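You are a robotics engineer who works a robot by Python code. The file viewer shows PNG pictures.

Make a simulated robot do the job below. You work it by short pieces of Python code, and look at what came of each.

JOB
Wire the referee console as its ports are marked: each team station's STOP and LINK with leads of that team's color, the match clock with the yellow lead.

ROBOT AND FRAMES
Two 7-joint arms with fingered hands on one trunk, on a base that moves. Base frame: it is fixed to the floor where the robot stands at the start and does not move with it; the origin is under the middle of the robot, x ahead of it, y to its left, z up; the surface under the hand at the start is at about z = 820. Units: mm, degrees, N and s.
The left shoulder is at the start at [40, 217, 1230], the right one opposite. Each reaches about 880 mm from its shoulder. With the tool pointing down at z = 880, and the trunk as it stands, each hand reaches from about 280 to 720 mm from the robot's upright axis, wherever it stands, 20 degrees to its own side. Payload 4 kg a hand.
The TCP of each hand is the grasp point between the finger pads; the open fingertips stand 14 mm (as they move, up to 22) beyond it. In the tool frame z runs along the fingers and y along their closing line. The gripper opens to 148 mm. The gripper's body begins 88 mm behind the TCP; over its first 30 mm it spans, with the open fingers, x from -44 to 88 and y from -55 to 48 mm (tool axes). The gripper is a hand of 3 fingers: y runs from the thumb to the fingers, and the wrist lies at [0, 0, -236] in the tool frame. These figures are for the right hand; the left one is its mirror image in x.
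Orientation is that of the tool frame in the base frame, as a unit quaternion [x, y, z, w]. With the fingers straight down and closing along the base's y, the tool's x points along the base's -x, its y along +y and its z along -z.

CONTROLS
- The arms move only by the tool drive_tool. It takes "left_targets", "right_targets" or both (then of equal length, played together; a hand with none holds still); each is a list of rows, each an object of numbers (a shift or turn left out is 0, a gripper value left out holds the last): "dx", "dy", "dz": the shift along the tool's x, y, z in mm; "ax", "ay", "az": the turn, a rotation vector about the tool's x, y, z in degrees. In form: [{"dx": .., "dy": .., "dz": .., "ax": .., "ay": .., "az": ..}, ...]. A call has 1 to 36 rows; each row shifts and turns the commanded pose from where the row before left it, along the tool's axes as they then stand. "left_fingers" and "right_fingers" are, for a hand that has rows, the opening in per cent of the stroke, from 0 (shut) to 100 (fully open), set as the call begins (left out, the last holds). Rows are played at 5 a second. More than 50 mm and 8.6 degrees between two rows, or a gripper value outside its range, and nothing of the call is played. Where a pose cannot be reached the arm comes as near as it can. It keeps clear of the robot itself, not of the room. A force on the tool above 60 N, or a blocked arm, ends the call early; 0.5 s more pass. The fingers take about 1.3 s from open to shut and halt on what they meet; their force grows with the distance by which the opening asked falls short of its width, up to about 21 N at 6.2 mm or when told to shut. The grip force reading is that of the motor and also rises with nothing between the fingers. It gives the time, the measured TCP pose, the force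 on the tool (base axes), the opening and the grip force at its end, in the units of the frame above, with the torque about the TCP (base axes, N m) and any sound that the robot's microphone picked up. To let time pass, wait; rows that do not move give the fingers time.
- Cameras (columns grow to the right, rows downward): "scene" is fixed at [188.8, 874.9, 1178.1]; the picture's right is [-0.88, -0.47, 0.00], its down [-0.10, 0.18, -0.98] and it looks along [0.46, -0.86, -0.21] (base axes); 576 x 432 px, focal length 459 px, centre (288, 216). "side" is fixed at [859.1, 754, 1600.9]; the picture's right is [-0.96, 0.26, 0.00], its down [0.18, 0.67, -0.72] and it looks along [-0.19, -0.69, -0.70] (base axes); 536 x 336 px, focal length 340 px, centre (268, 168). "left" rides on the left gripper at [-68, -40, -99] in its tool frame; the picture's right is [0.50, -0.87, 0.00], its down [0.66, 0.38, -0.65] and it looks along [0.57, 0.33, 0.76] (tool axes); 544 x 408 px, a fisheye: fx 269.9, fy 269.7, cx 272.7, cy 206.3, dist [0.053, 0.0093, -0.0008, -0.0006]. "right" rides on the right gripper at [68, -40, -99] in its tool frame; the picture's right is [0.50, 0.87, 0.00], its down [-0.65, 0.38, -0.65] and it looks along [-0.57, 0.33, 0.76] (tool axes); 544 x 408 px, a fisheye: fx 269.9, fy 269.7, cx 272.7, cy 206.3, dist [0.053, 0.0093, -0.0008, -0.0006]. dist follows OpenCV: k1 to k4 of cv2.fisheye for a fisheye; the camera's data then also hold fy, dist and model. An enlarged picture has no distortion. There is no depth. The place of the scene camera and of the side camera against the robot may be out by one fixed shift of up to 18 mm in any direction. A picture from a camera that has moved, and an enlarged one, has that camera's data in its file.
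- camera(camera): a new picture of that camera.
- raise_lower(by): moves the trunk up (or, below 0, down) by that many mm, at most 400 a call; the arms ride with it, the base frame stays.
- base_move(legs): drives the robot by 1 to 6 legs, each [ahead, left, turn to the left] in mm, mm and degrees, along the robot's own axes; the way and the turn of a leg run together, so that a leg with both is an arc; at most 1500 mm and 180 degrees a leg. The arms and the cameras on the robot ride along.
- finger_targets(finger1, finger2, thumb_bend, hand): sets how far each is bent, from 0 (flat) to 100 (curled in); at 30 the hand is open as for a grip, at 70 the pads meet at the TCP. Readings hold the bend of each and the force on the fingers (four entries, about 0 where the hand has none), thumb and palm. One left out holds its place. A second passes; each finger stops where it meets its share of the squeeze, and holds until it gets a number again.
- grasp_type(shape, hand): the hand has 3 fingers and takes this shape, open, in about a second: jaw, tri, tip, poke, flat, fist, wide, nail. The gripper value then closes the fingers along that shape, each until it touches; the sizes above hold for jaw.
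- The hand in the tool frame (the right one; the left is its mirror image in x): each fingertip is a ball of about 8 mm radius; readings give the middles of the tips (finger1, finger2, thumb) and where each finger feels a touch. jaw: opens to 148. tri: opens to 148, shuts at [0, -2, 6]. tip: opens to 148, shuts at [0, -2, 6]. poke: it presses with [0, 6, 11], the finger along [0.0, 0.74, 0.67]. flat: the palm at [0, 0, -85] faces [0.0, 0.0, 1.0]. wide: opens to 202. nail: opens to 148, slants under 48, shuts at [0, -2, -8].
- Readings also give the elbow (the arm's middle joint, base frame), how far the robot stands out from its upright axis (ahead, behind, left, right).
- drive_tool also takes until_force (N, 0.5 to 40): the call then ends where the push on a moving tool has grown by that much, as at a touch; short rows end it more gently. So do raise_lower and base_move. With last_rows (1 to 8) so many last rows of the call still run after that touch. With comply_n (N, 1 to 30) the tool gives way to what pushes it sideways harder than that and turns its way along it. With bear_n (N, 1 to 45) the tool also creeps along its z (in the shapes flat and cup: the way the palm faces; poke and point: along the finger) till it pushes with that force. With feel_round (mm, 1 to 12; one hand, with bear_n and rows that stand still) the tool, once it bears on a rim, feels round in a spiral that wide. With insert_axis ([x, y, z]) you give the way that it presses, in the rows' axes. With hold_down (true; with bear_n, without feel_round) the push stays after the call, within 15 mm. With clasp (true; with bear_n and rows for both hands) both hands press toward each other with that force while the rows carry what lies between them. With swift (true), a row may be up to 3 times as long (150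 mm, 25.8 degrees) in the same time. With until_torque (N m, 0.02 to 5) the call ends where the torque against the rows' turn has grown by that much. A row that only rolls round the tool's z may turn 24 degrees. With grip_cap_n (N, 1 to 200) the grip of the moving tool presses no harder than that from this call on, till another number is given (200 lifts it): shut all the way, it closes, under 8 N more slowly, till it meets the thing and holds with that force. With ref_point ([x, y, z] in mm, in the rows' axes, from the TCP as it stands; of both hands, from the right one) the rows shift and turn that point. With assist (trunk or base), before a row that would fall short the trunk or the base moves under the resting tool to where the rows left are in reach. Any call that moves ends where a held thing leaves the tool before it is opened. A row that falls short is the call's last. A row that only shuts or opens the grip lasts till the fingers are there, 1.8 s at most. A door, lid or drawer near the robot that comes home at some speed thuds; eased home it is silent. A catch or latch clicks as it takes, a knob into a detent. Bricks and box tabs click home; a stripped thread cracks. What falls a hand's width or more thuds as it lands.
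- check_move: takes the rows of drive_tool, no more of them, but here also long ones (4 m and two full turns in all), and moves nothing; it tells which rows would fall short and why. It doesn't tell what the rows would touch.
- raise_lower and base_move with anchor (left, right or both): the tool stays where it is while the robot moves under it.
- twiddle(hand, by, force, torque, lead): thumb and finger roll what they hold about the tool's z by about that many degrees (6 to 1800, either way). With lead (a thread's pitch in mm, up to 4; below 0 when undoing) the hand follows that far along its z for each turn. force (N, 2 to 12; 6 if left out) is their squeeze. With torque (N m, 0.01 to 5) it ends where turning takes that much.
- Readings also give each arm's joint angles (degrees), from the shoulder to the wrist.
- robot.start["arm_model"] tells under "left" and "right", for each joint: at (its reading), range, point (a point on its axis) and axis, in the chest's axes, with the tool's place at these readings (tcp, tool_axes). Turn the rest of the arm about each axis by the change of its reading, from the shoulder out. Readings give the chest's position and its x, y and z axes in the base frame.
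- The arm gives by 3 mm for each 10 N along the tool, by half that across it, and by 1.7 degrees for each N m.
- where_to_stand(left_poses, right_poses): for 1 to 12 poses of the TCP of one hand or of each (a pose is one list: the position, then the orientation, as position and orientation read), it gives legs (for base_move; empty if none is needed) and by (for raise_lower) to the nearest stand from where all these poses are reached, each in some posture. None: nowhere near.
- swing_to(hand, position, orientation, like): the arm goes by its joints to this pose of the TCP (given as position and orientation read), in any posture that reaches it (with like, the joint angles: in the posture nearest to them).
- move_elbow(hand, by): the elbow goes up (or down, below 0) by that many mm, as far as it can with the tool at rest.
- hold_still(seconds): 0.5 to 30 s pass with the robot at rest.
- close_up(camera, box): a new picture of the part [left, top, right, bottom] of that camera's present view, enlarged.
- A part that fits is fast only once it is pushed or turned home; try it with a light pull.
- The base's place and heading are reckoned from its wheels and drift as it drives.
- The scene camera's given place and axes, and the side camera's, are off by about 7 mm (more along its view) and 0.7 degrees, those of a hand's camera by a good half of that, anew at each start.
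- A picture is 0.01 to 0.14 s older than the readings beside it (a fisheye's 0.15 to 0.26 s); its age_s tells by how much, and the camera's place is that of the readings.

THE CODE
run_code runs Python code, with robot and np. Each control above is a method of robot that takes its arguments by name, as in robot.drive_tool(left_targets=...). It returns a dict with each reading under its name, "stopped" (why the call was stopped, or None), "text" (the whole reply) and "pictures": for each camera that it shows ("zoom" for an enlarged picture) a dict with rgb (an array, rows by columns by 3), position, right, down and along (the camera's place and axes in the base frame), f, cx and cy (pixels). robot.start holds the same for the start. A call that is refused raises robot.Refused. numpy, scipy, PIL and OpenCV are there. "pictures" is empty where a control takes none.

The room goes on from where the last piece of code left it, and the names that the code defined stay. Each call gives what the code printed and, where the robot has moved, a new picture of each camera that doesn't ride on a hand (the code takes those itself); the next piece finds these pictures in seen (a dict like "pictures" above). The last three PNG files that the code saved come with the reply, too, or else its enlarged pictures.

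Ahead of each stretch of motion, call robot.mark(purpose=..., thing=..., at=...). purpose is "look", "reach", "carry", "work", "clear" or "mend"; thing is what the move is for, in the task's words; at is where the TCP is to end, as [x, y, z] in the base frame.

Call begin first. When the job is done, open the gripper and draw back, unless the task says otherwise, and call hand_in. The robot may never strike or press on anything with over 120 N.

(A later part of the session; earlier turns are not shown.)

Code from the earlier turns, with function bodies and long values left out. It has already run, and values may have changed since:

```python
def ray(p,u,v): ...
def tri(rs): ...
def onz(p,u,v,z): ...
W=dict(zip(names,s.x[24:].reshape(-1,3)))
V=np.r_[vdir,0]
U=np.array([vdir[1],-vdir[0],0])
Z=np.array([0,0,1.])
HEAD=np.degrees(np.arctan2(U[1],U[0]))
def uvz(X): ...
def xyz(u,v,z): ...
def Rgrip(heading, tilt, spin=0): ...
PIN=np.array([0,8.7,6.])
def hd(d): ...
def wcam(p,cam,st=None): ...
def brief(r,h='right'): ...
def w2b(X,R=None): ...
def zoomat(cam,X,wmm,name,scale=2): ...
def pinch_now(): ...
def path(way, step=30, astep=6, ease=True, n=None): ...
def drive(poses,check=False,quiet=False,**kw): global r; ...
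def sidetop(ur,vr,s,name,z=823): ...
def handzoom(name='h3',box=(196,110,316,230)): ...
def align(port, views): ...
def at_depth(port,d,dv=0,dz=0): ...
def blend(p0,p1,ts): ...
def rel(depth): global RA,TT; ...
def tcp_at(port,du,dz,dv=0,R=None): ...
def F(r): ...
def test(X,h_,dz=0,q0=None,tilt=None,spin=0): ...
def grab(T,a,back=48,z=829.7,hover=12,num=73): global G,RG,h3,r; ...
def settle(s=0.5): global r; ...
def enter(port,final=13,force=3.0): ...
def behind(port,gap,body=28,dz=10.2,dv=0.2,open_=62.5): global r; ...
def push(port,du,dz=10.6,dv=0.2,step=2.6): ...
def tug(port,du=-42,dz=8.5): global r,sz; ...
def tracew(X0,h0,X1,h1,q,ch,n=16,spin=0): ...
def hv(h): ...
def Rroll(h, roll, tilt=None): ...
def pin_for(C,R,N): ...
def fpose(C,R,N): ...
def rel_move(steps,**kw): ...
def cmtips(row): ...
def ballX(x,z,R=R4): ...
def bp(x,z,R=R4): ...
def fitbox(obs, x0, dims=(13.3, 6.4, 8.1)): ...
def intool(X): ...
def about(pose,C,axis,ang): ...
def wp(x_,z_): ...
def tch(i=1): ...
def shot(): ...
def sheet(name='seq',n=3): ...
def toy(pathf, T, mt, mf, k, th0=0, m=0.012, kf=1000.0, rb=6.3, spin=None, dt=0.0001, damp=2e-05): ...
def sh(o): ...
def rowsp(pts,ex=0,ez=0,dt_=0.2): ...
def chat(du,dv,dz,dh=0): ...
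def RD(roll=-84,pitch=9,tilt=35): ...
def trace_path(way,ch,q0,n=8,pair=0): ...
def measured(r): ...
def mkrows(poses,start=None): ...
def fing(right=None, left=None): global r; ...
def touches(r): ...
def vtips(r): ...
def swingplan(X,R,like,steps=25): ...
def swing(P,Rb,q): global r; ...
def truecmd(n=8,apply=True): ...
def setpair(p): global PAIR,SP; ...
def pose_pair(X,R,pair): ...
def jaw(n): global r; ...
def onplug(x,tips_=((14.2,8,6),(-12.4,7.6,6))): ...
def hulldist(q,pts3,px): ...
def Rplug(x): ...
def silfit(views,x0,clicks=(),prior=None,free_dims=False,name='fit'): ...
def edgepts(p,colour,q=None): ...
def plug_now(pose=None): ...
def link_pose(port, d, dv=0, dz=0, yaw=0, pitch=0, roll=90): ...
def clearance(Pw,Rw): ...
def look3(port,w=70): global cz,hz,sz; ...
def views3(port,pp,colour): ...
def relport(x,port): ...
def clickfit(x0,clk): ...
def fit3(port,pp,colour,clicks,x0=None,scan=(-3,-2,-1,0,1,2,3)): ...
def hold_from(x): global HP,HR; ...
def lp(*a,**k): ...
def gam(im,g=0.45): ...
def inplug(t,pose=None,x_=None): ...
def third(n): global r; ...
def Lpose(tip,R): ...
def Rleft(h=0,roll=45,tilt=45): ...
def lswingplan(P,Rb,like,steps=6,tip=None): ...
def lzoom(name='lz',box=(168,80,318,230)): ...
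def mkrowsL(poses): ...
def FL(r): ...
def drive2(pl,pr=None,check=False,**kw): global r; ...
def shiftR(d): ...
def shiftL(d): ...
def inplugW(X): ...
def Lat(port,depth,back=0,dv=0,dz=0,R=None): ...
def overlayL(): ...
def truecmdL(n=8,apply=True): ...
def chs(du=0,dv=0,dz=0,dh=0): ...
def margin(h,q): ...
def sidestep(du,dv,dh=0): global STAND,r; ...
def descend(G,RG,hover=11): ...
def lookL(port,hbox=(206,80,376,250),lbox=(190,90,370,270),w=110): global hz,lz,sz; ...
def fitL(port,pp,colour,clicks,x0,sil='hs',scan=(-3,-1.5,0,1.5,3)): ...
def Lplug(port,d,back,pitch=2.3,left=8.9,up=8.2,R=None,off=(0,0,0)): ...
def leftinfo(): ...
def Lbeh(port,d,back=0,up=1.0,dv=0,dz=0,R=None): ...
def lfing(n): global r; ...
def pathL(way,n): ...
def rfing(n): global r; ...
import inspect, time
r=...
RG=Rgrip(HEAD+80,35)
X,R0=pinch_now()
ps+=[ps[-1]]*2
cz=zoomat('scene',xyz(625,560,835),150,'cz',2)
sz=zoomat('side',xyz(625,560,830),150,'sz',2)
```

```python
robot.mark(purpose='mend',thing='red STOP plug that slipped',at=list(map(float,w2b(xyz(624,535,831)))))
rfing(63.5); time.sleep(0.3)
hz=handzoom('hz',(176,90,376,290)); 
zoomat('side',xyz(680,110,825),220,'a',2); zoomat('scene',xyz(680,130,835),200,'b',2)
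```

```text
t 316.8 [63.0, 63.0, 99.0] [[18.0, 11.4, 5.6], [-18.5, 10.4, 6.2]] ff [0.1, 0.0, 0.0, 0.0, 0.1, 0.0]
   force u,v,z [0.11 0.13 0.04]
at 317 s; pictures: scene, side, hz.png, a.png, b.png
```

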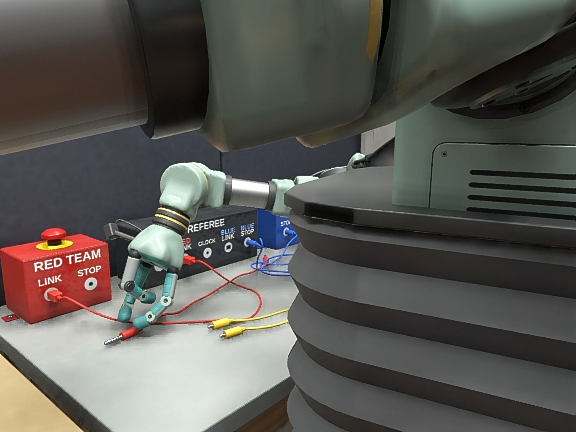

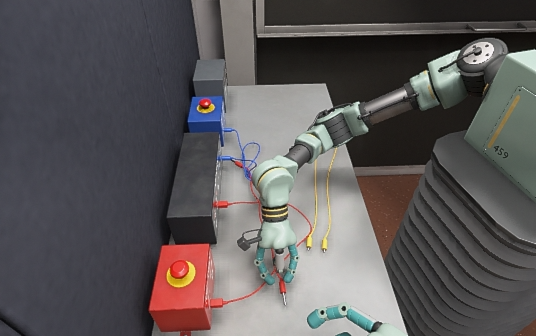

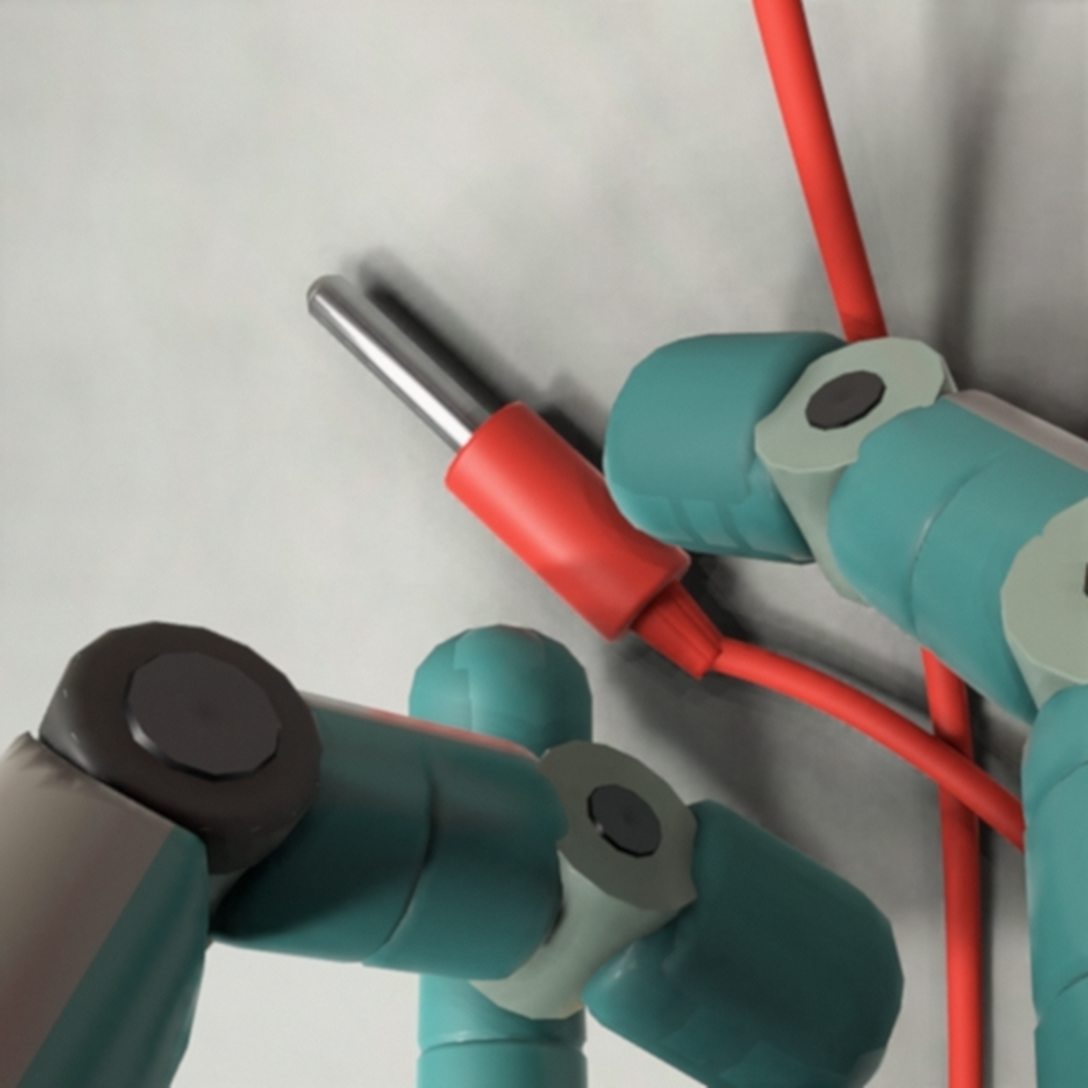

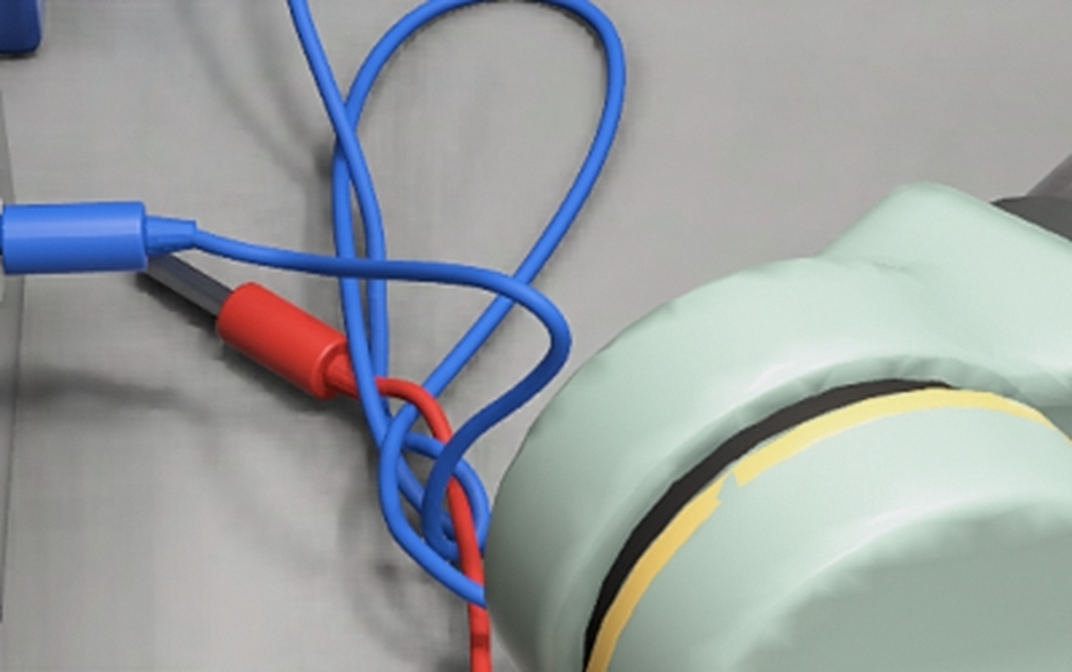

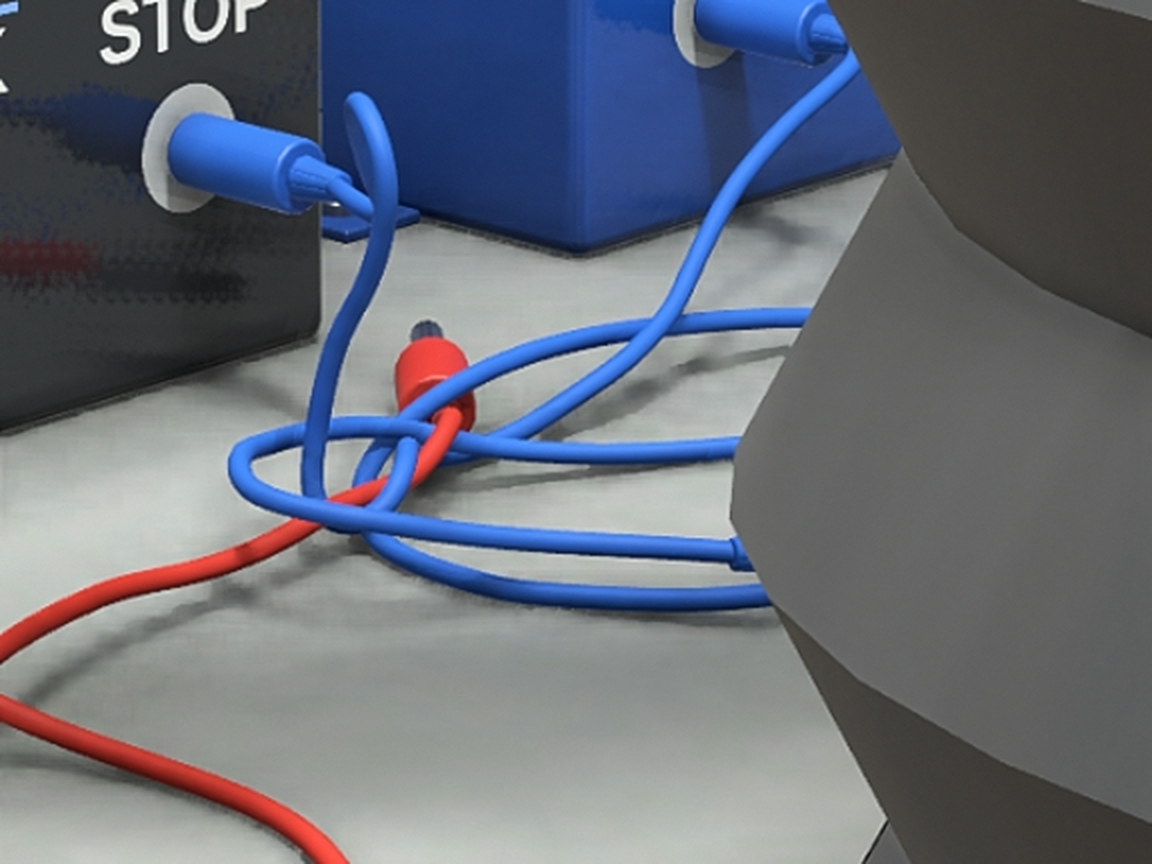

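```python
ch,cs_,cc_=wcam(hz,'right'),wcam(sz,'side'),wcam(cz,'scene')
T,e=tri([ray(ch,322,289),ray(cs_,603,538),ray(cc_,408,587)]); print('tip',uvz(T),e)
E,e=tri([ray(ch,711,660),ray(cc_,908,385)]); print('rear',uvz(E),e, uvz(onz(ch,711,660,827.5)))
a=(T-E); print(np.linalg.norm(a)); a[2]=0; a/=np.linalg.norm(a); print('heading',hd(a)-HEAD)
truecmd()
RG=Rgrip(hd(a),35); G=E-a*1.5; G[2]=831.3; print(uvz(G), uvz(pinch_now()[0]))
ps=path([(G+Z*8,RG),(G+Z*4,RG)],step=5,astep=5)+[w2b(G+Z*k-RG@PIN,RG) for k in (1.5,0.3,0,0)]
print(len(ps)); drive(ps); touches(r); F(r); time.sleep(0.3)
hz=handzoom('hz',(196,110,356,260)); sz=zoomat('side',E+a*15,130,'sz',2)
```

```text
tip [618.75 585.18 826.32] [0.5950855006322918, 0.7230818292626338, 0.5601327315105157]
rear [623.43 518.26 826.29] [1.0490630718543088, 1.0490630718544407] [624.68 519.18 827.5 ]
67.0761790555061
heading 93.99682127201407
   true cmd - CMD [-0.    0.53  0.15] sd 0.25
[623.53 516.77 831.3 ] [628.   535.53 847.15]
11
t 319.0 stop None P [726.6 383.8 841.8] uvz [623.63 535.1  841.8 ] F [0.4, -0.8, -0.4] T [0.0, -0.03, -0.03] q [  48.   27.  -52.   83. -130.   84.  -66.] base [170.1, 440.2, 0.8]
   bend [63.0, 63.0, 99.0] ff [0.1, 0.0, 0.1, 0.1, 0.0, 0.0] tips [[18.0, 11.4, 5.6], [-18.5, 10.4, 6.2], [-0.2, 27.8, -39.1]] grip 0.0
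   > right joints allow a turn about the tool's z of: [260.0, -110.0]
   pinch uvz [624.05 515.71 831.4 ] meas-cmd [ 0.23 -1.12  0.09] rot [-0.16 -0.25 -0.03]
   force u,v,z [ 0.57 -0.69 -0.4 ]
at 319 s; pictures: scene, side, hz.png, sz.png
```

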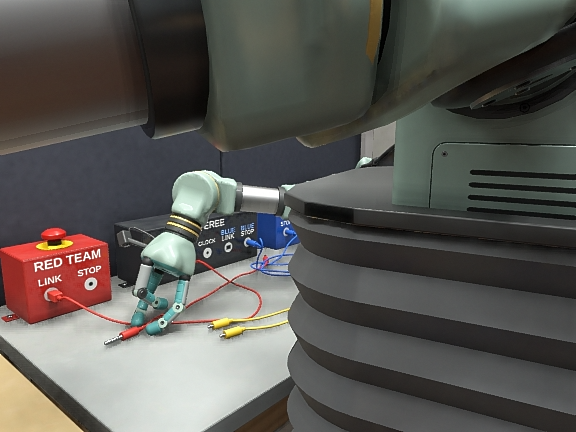

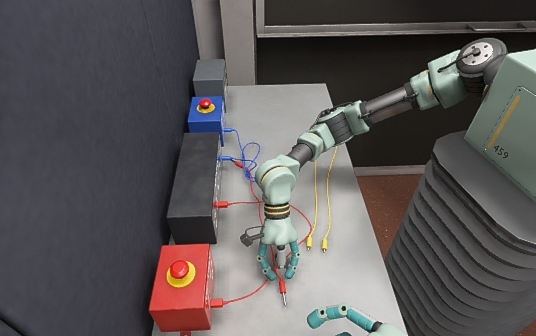

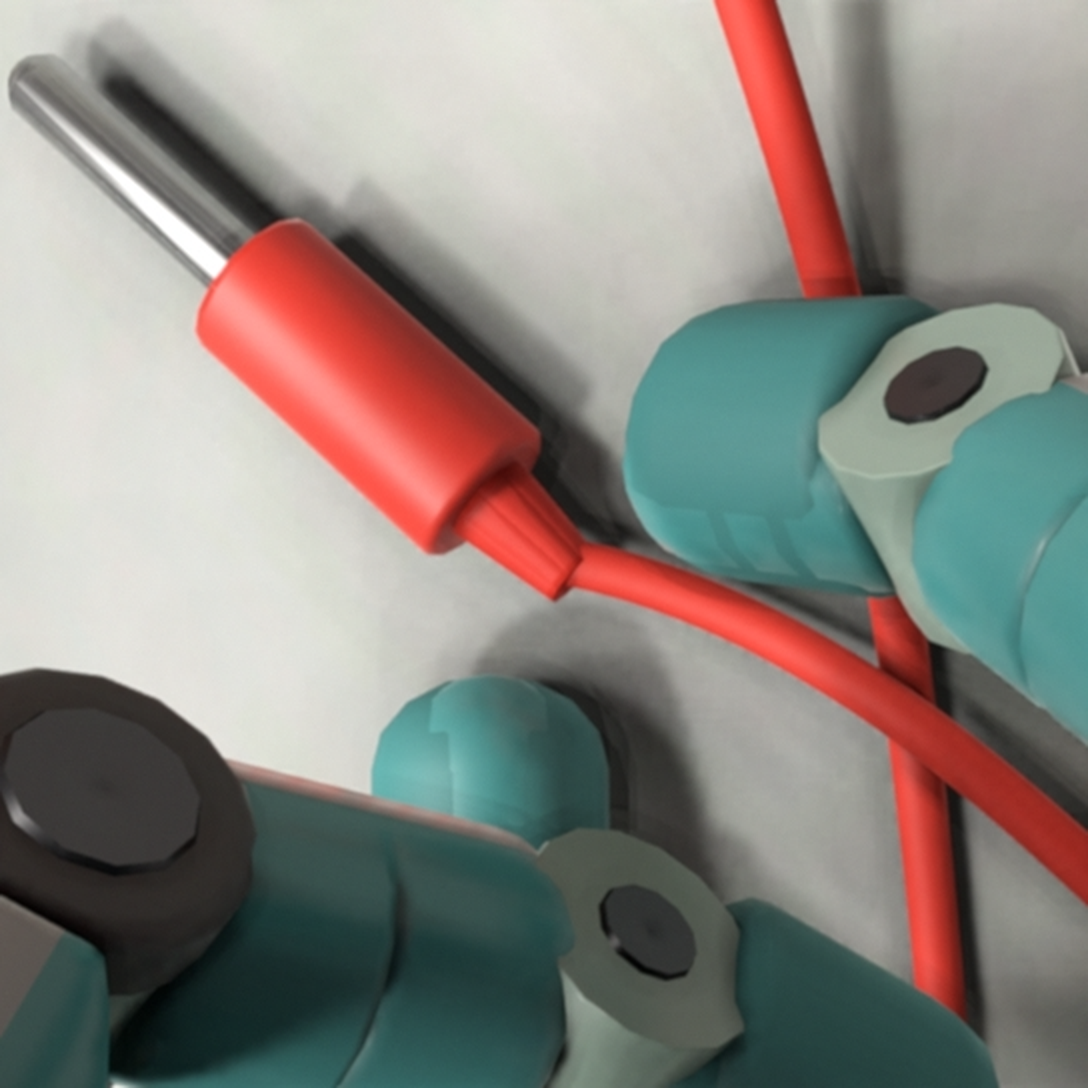

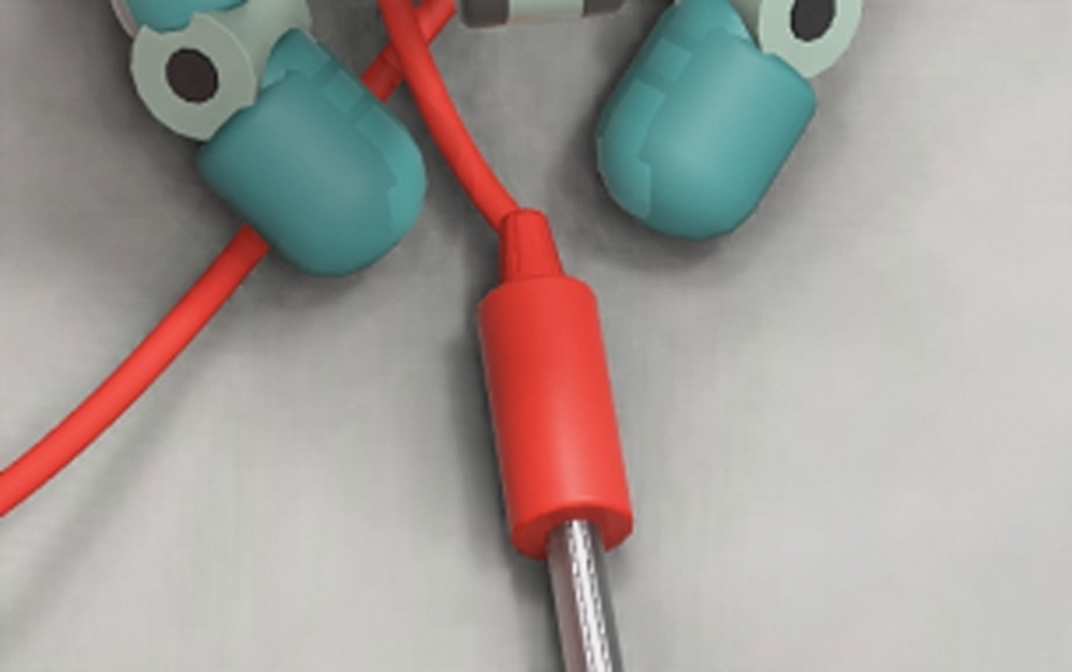

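```python
rfing(68)
robot.mark(purpose='work',thing='red STOP lead: pull it free of the blue cords',at=list(map(float,w2b(xyz(560,640,830.5)))))
X,_=pinch_now()
ps=path([(X+a*8-Z*1.0,RG),(xyz(612,560,830.3),Rgrip(HEAD+100,35))],step=5,astep=6,ease=False); ps+=[ps[-1]]*2; print(len(ps))
drive(ps,until_force=6); touches(r); F(r); time.sleep(0.3)
hz=handzoom('hz',(196,110,356,260))
zoomat('side',xyz(680,130,825),220,'a',2); zoomat('scene',xyz(680,150,835),200,'b',2)
```

```text
t 320.4 [68.0, 68.0, 100.0] [[10.2, 5.8, 5.8], [-10.1, 6.1, 5.7]] ff [0.1, 0.1, 0.0, 0.0, 0.0, 0.0]
   force u,v,z [ 0.01  0.08 -0.09]
11
t 322.9 stop None P [724.8 427.1 840.1] uvz [612.29 576.93 840.1 ] F [-0.5, -2.6, 0.9] T [0.01, -0.01, 0.0] q [  51.   22.  -56.   78. -129.   84.  -70.] base [170.1, 440.2, 0.8]
   bend [68.0, 68.0, 100.0] ff [2.2, 1.2, 0.1, 0.0, 0.0, 0.0] tips [[10.2, 5.8, 5.8], [-10.8, 5.1, 6.6], [-0.8, 28.2, -38.7]] grip 2.2
   > right_touch: [[5.6, 3.1, 9.8], [-5.8, 1.4, 9.9], -]
   > right joints allow a turn about the tool's z of: [260.0, -110.0]
   pinch uvz [611.64 557.58 829.69] meas-cmd [-0.92 -2.25 -0.62] rot [-0.13 -0.27 -0.17]
   touch f1 x 5.6 down 9.8 fwd 3.1
   touch f2 x -5.8 down 8.9 fwd 4.5
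   force u,v,z [ 0.96 -3.13  0.51]
at 323 s; pictures: scene, side, hz.png, a.png, b.png
```

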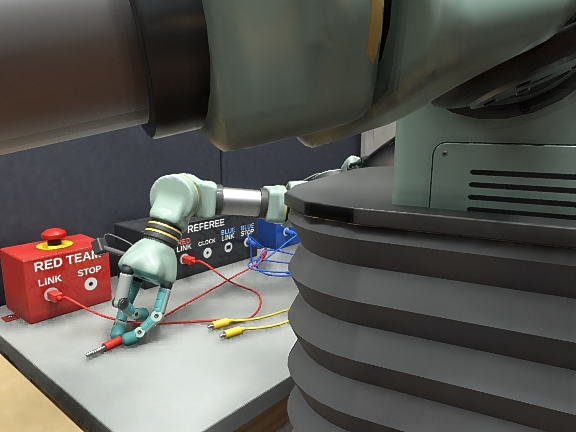

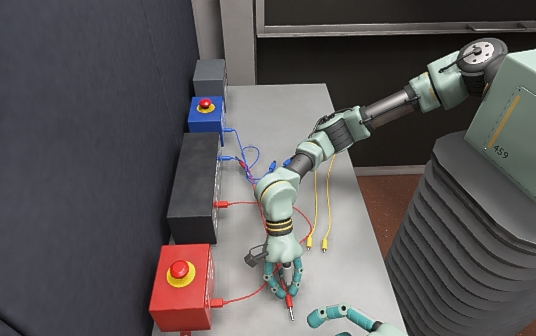

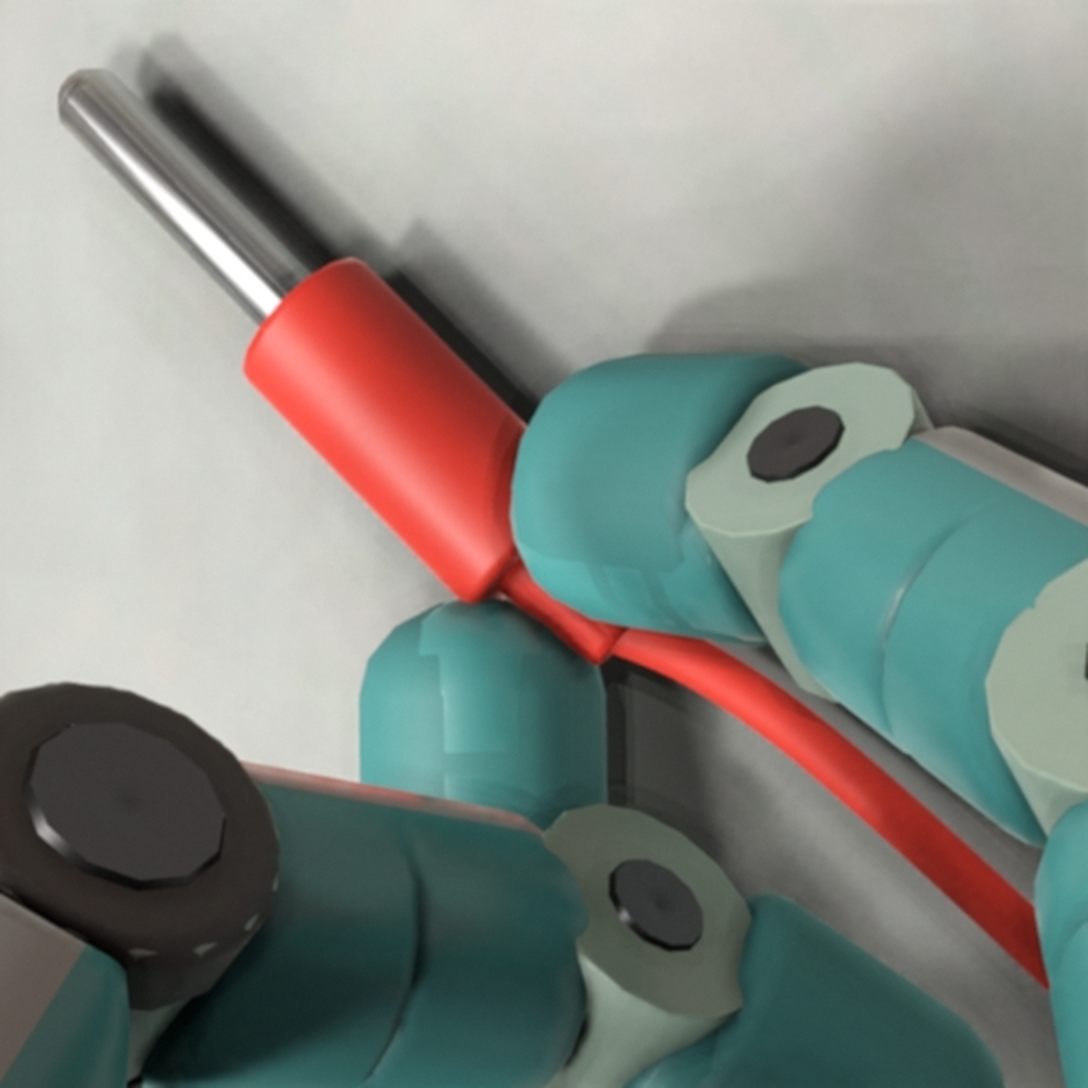

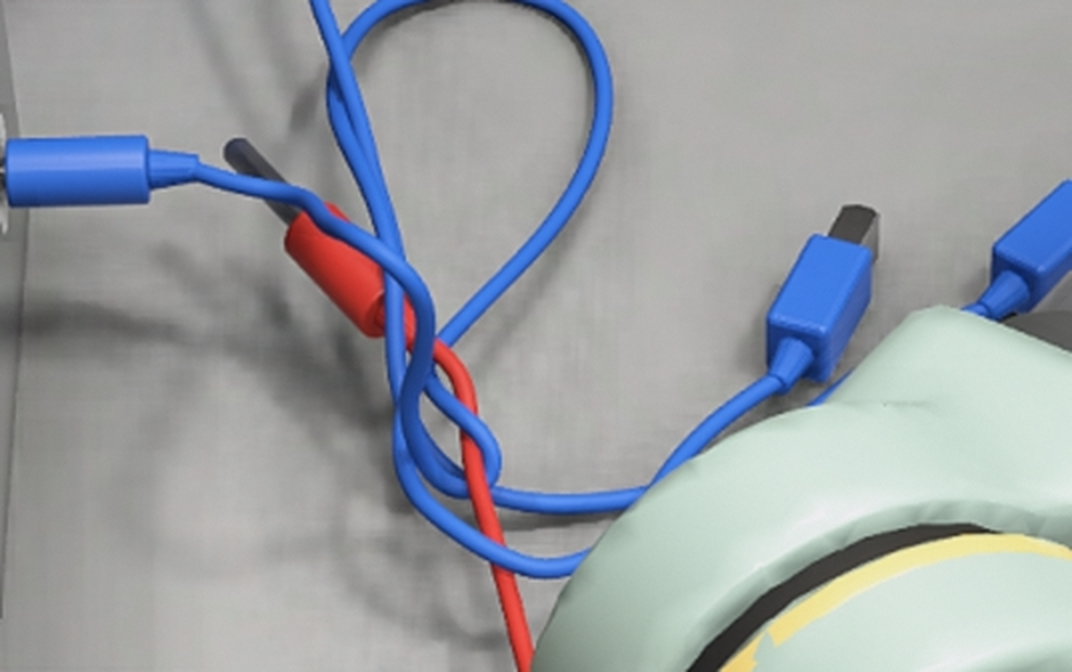

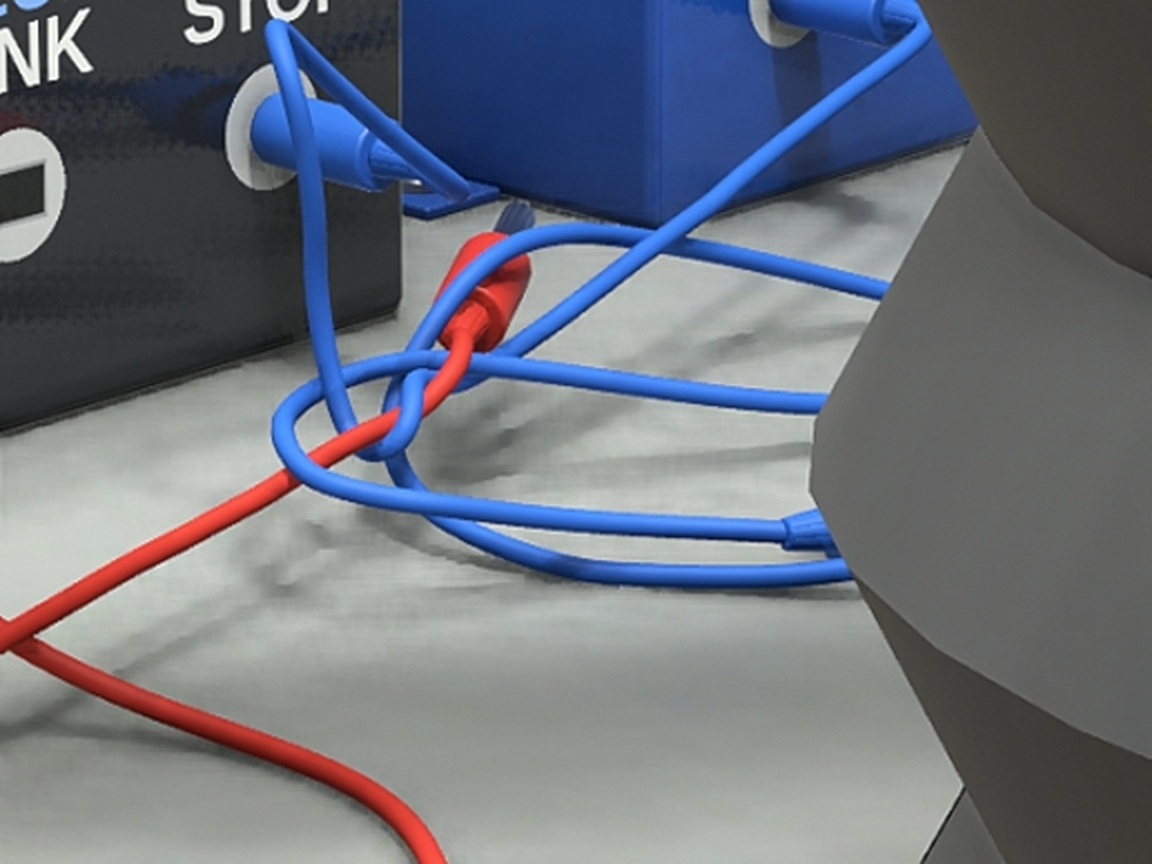

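```python
ps=path([(xyz(600,592,830.5),Rgrip(HEAD+103,35))],step=5,astep=6,ease=False); ps+=[ps[-1]]*2; print(len(ps))
drive(ps,until_force=4.5); touches(r); F(r); time.sleep(0.3)
hz=handzoom('hz',(196,110,356,260))
zoomat('side',xyz(680,150,835),220,'a',2); zoomat('scene',xyz(680,170,840),200,'b',2)
```

```text
9
t 325.2 stop stopped in row 8 (right hand): the force on the tool changed by as much as was asked; the commanded pose now lies on the row's line, as far along as the tool got P [722.2 456.  842.3] uvz [603.36 604.54 842.3 ] F [0.4, -0.2, 0.3] T [0.04, 0.01, 0.01] q [  52.   18.  -56.   76. -131.   86.  -72.] base [170.1, 440.3, 0.9]
   bend [69.0, 68.0, 100.0] ff [0.8, 0.8, 0.1, 0.0, 0.0, 0.1] tips [[10.9, 1.2, 5.6], [-10.8, 5.1, 6.6], [-0.1, 27.7, -40.6]] grip 0.8
   > right_touch: [[6.6, 3.8, 14.2], [-5.1, 7.8, 8.4], -]
   > right joints allow a turn about the tool's z of: [260.0, -110.0]
   > stopped in row 8 (right hand): the force on the tool changed by as much as was asked; the commanded pose now lies on the row's line, as far along as the tool got
   pinch uvz [603.55 585.24 831.92] meas-cmd [ 1.96 -7.33  1.4 ] rot [-0.27 -0.2  -0.63]
   touch f1 x 6.6 down 13.8 fwd 5.0
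   touch f2 x -5.1 down 11.4 fwd -1.6
   force u,v,z [ 0.43 -0.11  0.3 ]
at 326 s; pictures: scene, side, hz.png, a.png, b.png
```

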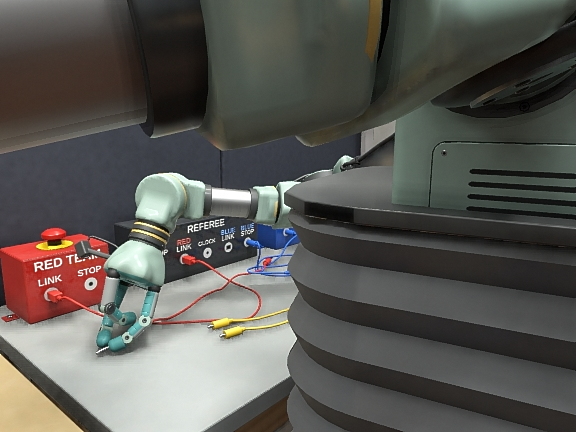

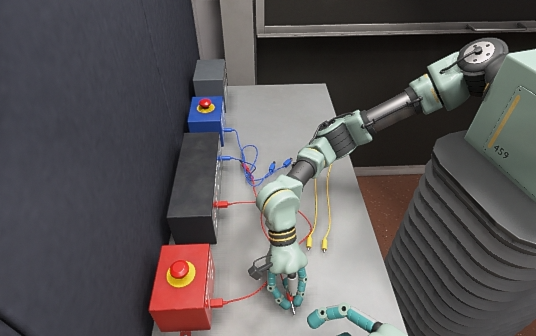

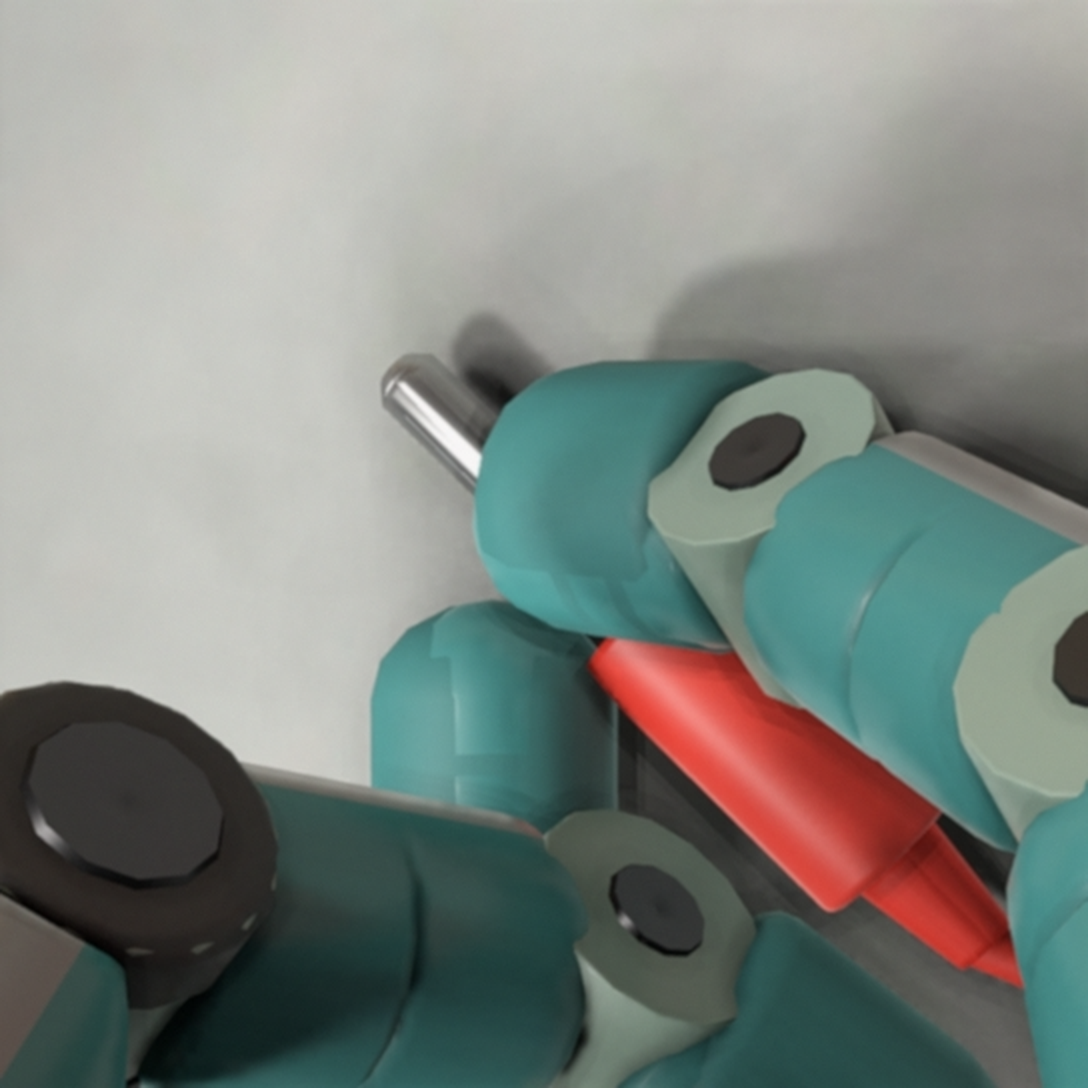

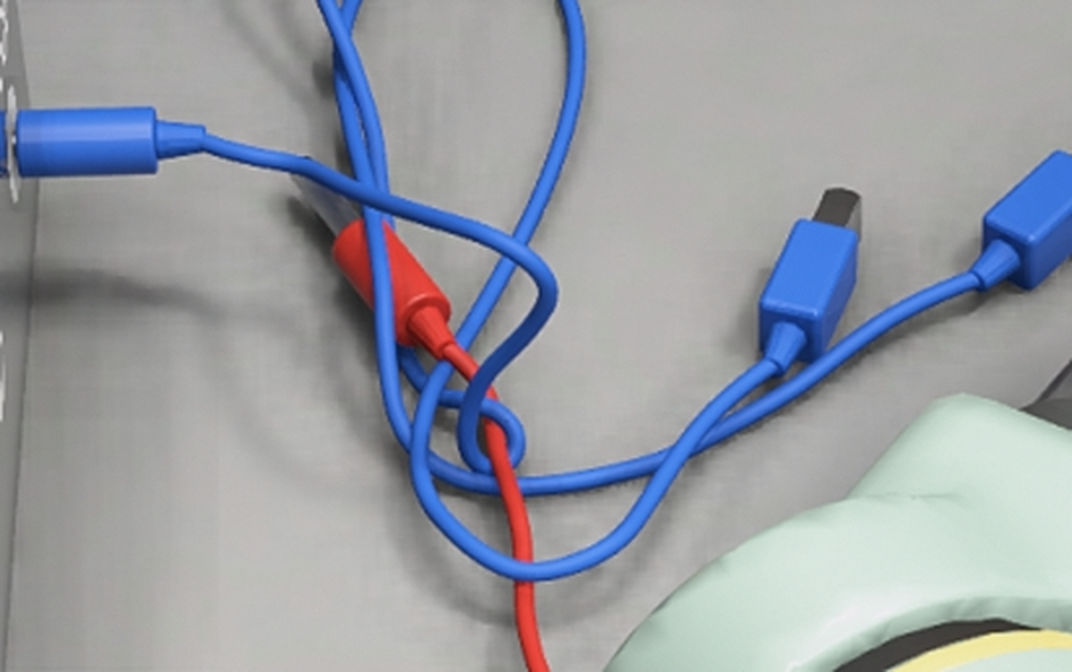

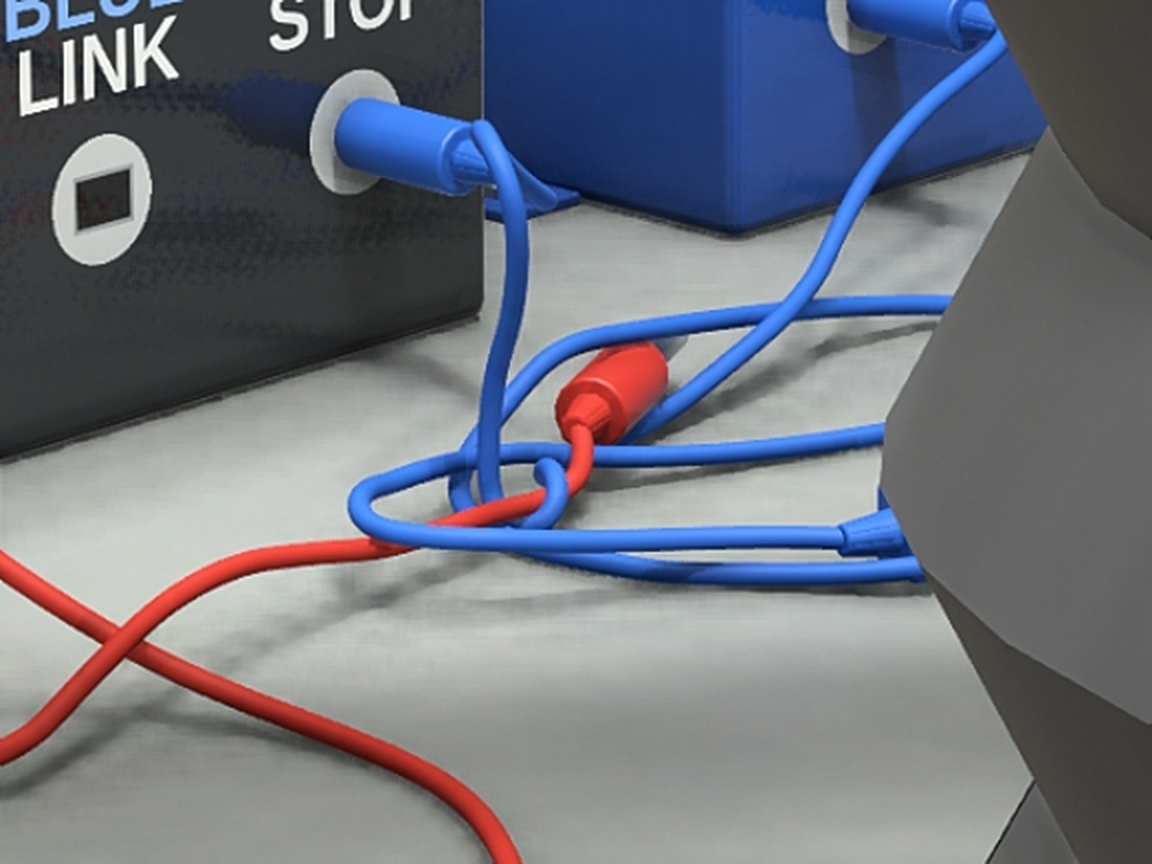

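```python
ks=zoomat('side',xyz(690,135,845),190,'a',2); kc=zoomat('scene',xyz(690,135,850),170,'b',2)
sidetop((520,800),(-120,640),1.5,'c')
```

```text
at 326 s; pictures: a.png, b.png, c.png
```

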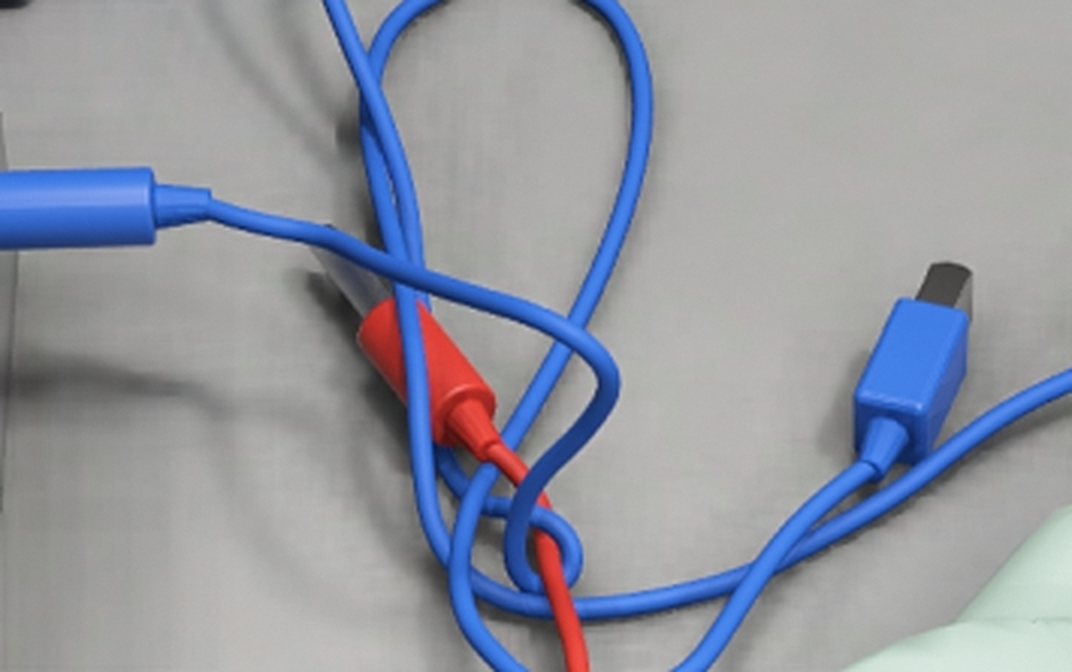

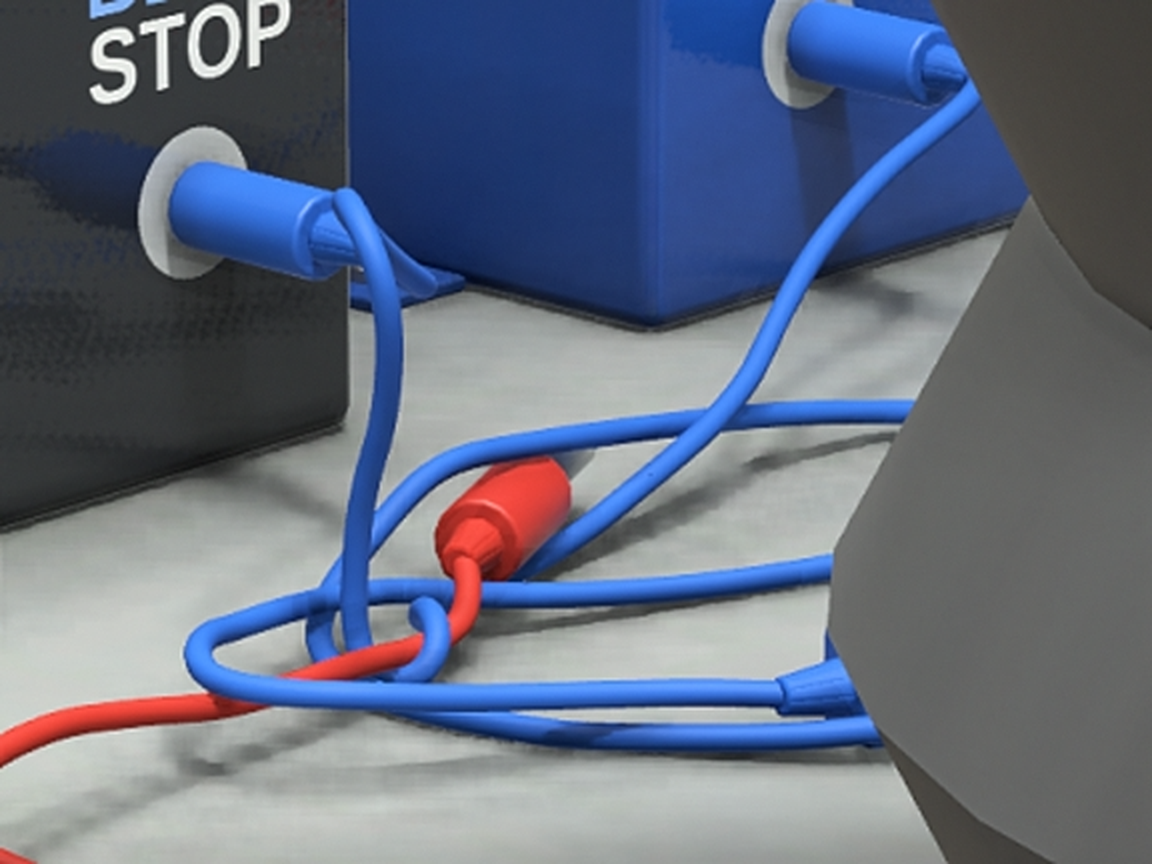

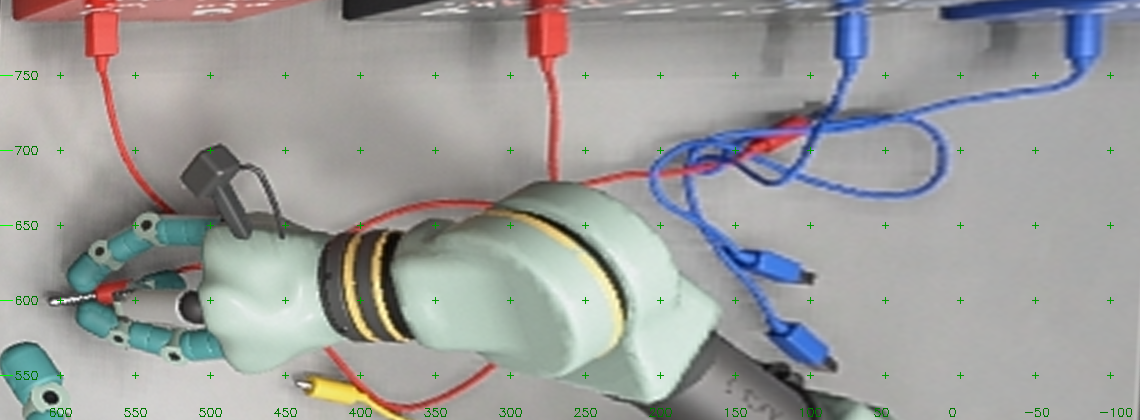

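```python
from scipy.interpolate import PchipInterpolator
def dens(pts,n):
    pts=np.array(pts,float); s=np.r_[0,np.cumsum(np.linalg.norm(np.diff(pts,axis=0),axis=1))]
    return PchipInterpolator(s,pts)(np.linspace(0,s[-1],n))
def curve3(c1,p1,c2,p2,n=120):
    A=dens(p1,n); B=dens(p2,n)
    ra=[ray(c1,*p) for p in A]; rb=[ray(c2,*p) for p in B]
    o1=ra[0][0]; o2=rb[0][0]; D1=np.array([x[1] for x in ra]); D2=np.array([x[1] for x in rb])
    N=np.cross(D1[:,None],D2[None]); C=np.abs(N@(o2-o1))/np.linalg.norm(N,axis=2)
    S=np.full((n,n),1e9); S[0,0]=C[0,0]; Bk={}
    for i in range(n):
        for j in range(n):
            if i==j==0: continue
            c=[(S[i-1,j-1] if i and j else 1e9,(i-1,j-1)),((S[i-1,j]+.15) if i else 1e9,(i-1,j)),((S[i,j-1]+.15) if j else 1e9,(i,j-1))]
            m=min(c); S[i,j]=m[0]+C[i,j]; Bk[i,j]=m[1]
    k=(n-1,n-1); out=[]
    while k!=(0,0):
        X,e=tri([ra[k[0]],rb[k[1]]]); out.append(np.r_[uvz(X),C[k]]); k=Bk[k]
    return np.array(out[::-1])
cs_,cc_=wcam(ks,'side'),wcam(kc,'scene')
BSc=curve3(cs_,[(210,210),(265,227),(325,236),(400,270),(480,297),(560,326),(600,358),(608,390),(580,435),(540,475),(518,520),(516,565),(535,587),(565,583),(573,555),(555,522),(520,510)],
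 cc_,[(362,252),(395,272),(420,288),(385,250),(345,198),(365,235),(388,300),(385,400),(365,500),(355,580),(358,640),(385,672),(420,672),(437,645),(432,615),(420,606)])
np.set_printoptions(suppress=True,precision=1,linewidth=150)
L=np.r_[0,np.cumsum(np.linalg.norm(np.diff(BSc[:,:3],axis=0),axis=1))]
print(np.c_[BSc,L][::7])
for nm,p1,p2 in [('RS1 relief end',(490,452),(466,556)),('RS1 rear face',(465,415),(476,540)),('cBS relief',(210,209),(362,252)),('BL-B relief',(872,470),(780,695))]:
    X,e=tri([ray(cs_,*p1),ray(cc_,*p2)]); print(nm,uvz(X),np.round(e,1))
print(uvz(onz(cs_,318,238,823)))
```

```text
[[745.6 121.3 864.    1.1   0. ]
 [737.4 122.5 862.    0.1   9.2]
 [733.7 125.5 863.7   0.1  17.2]
 [731.6 135.6 872.9   0.1  31.2]
 [722.9 148.7 882.    0.7  49.6]
 [715.1 157.  884.8   0.   61.3]
 [707.3 165.  887.8   0.2  72.8]
 [699.5 173.2 891.4   0.2  84.8]
 [691.8 180.8 894.5   0.6  96.1]
 [684.4 188.3 897.3   0.4 107. ]
 [678.8 190.4 893.3   0.  116.5]
 [677.7 187.8 886.7   0.  124.6]
 [677.5 187.3 880.1   0.1 132.1]
 [680.3 184.8 872.1   0.1 141. ]
 [683.7 181.8 864.1   0.2 150.4]
 [688.4 179.  855.8   0.3 160.3]
 [692.  177.4 847.8   0.  169.4]
 [693.9 176.7 840.5   0.5 177.2]
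 [694.5 176.4 833.2   0.5 185.1]
 [694.1 176.  826.3   0.3 193. ]
 [687.1 175.9 823.9   0.2 202.4]
 [684.9 169.9 826.    0.4 210.1]
 [688.1 167.3 830.6   0.6 218.5]]
RS1 relief end [698.6 150.1 832.2] [0.6 0.6]
RS1 rear face [703.3 142.  832.5] [0.3 0.3]
cBS relief [746.8 121.1 864.4] [0.8 0.8]
BL-B relief [631.7 155.4 828.4] [0.3 0.3]
[730.6  83.6 823. ]
at 326 s; pictures: none, as the robot has not moved
```

```python
time.sleep(0.1); r=robot.hold_still(seconds=0.5); brief(r); truecmd()
X,R0=pinch_now()
wayA=[(X+Z*30-V*5,R0),(xyz(620,470,915),Rgrip(HEAD+90,35)),(xyz(640,260,945),Rgrip(HEAD+68,35)),(xyz(665,135,925),Rgrip(HEAD+56,35)),(xyz(686,124,864),Rgrip(HEAD+55,35))]
wayB=[(xyz(708,154,861),Rgrip(HEAD+55,35)),(xyz(718,176,864),Rgrip(HEAD+60,35)),(xyz(705,205,876),Rgrip(HEAD+78,35)),(xyz(688,245,885),Rgrip(HEAD+90,35))]
print(trace_path([(X,R0)]+wayA+wayB,chs(),r['right_joint angles']))
ps=path(wayA+wayB,step=40,astep=8); print(len(ps)); drive(ps,check=True)
```

```text
t 326.9 stop None P [722.1 455.9 842.4] uvz [603.3 604.4 842.4] F [0.4, 0.1, -0.4] T [-0.01, -0.02, 0.0] q [  52.   18.  -56.   76. -131.   86.  -72.] base [170.1, 440.2, 0.8]
   bend [68.0, 68.0, 100.0] ff [0.1, 0.0, 0.1, 0.1, 0.1, 0.0] tips [[11.7, 5.9, 6.0], [-10.4, 6.2, 5.5], [-0.6, 27.5, -41.9]] grip 0.2
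   true cmd - CMD [-0.2  0.   1.3] sd 0.22
(42, 0.3, [array([  58,   21,  -70,   74, -117,   74,  -67]), array([  70,   24,  -87,   78, -100,   63,  -60]), array([  71,   42,  -82,   95, -105,   64,  -48]), array([  59,   69,  -65,  102, -103,   66,  -46]), array([ 47,  76, -56,  90, -95,  62, -56]), array([ 47,  71, -61,  79, -90,  57, -63]), array([ 52,  66, -65,  77, -93,  57, -60]), array([ 55,  63, -67,  73, -92,  61, -66]), array([ 61,  59, -71,  68, -89,  73, -89]), array([ 64,  56, -73,  69, -90,  80, -97])], array([ 429.,   23., 1141.]))
25
check: every row is in reach
right fingertips at the last pose, as now bent (base frame): [[740.0, 100.0, 886.0], [720.0, 105.0, 886.0], [719.0, 59.0, 914.0]]
at 327 s; pictures: scene, side
```

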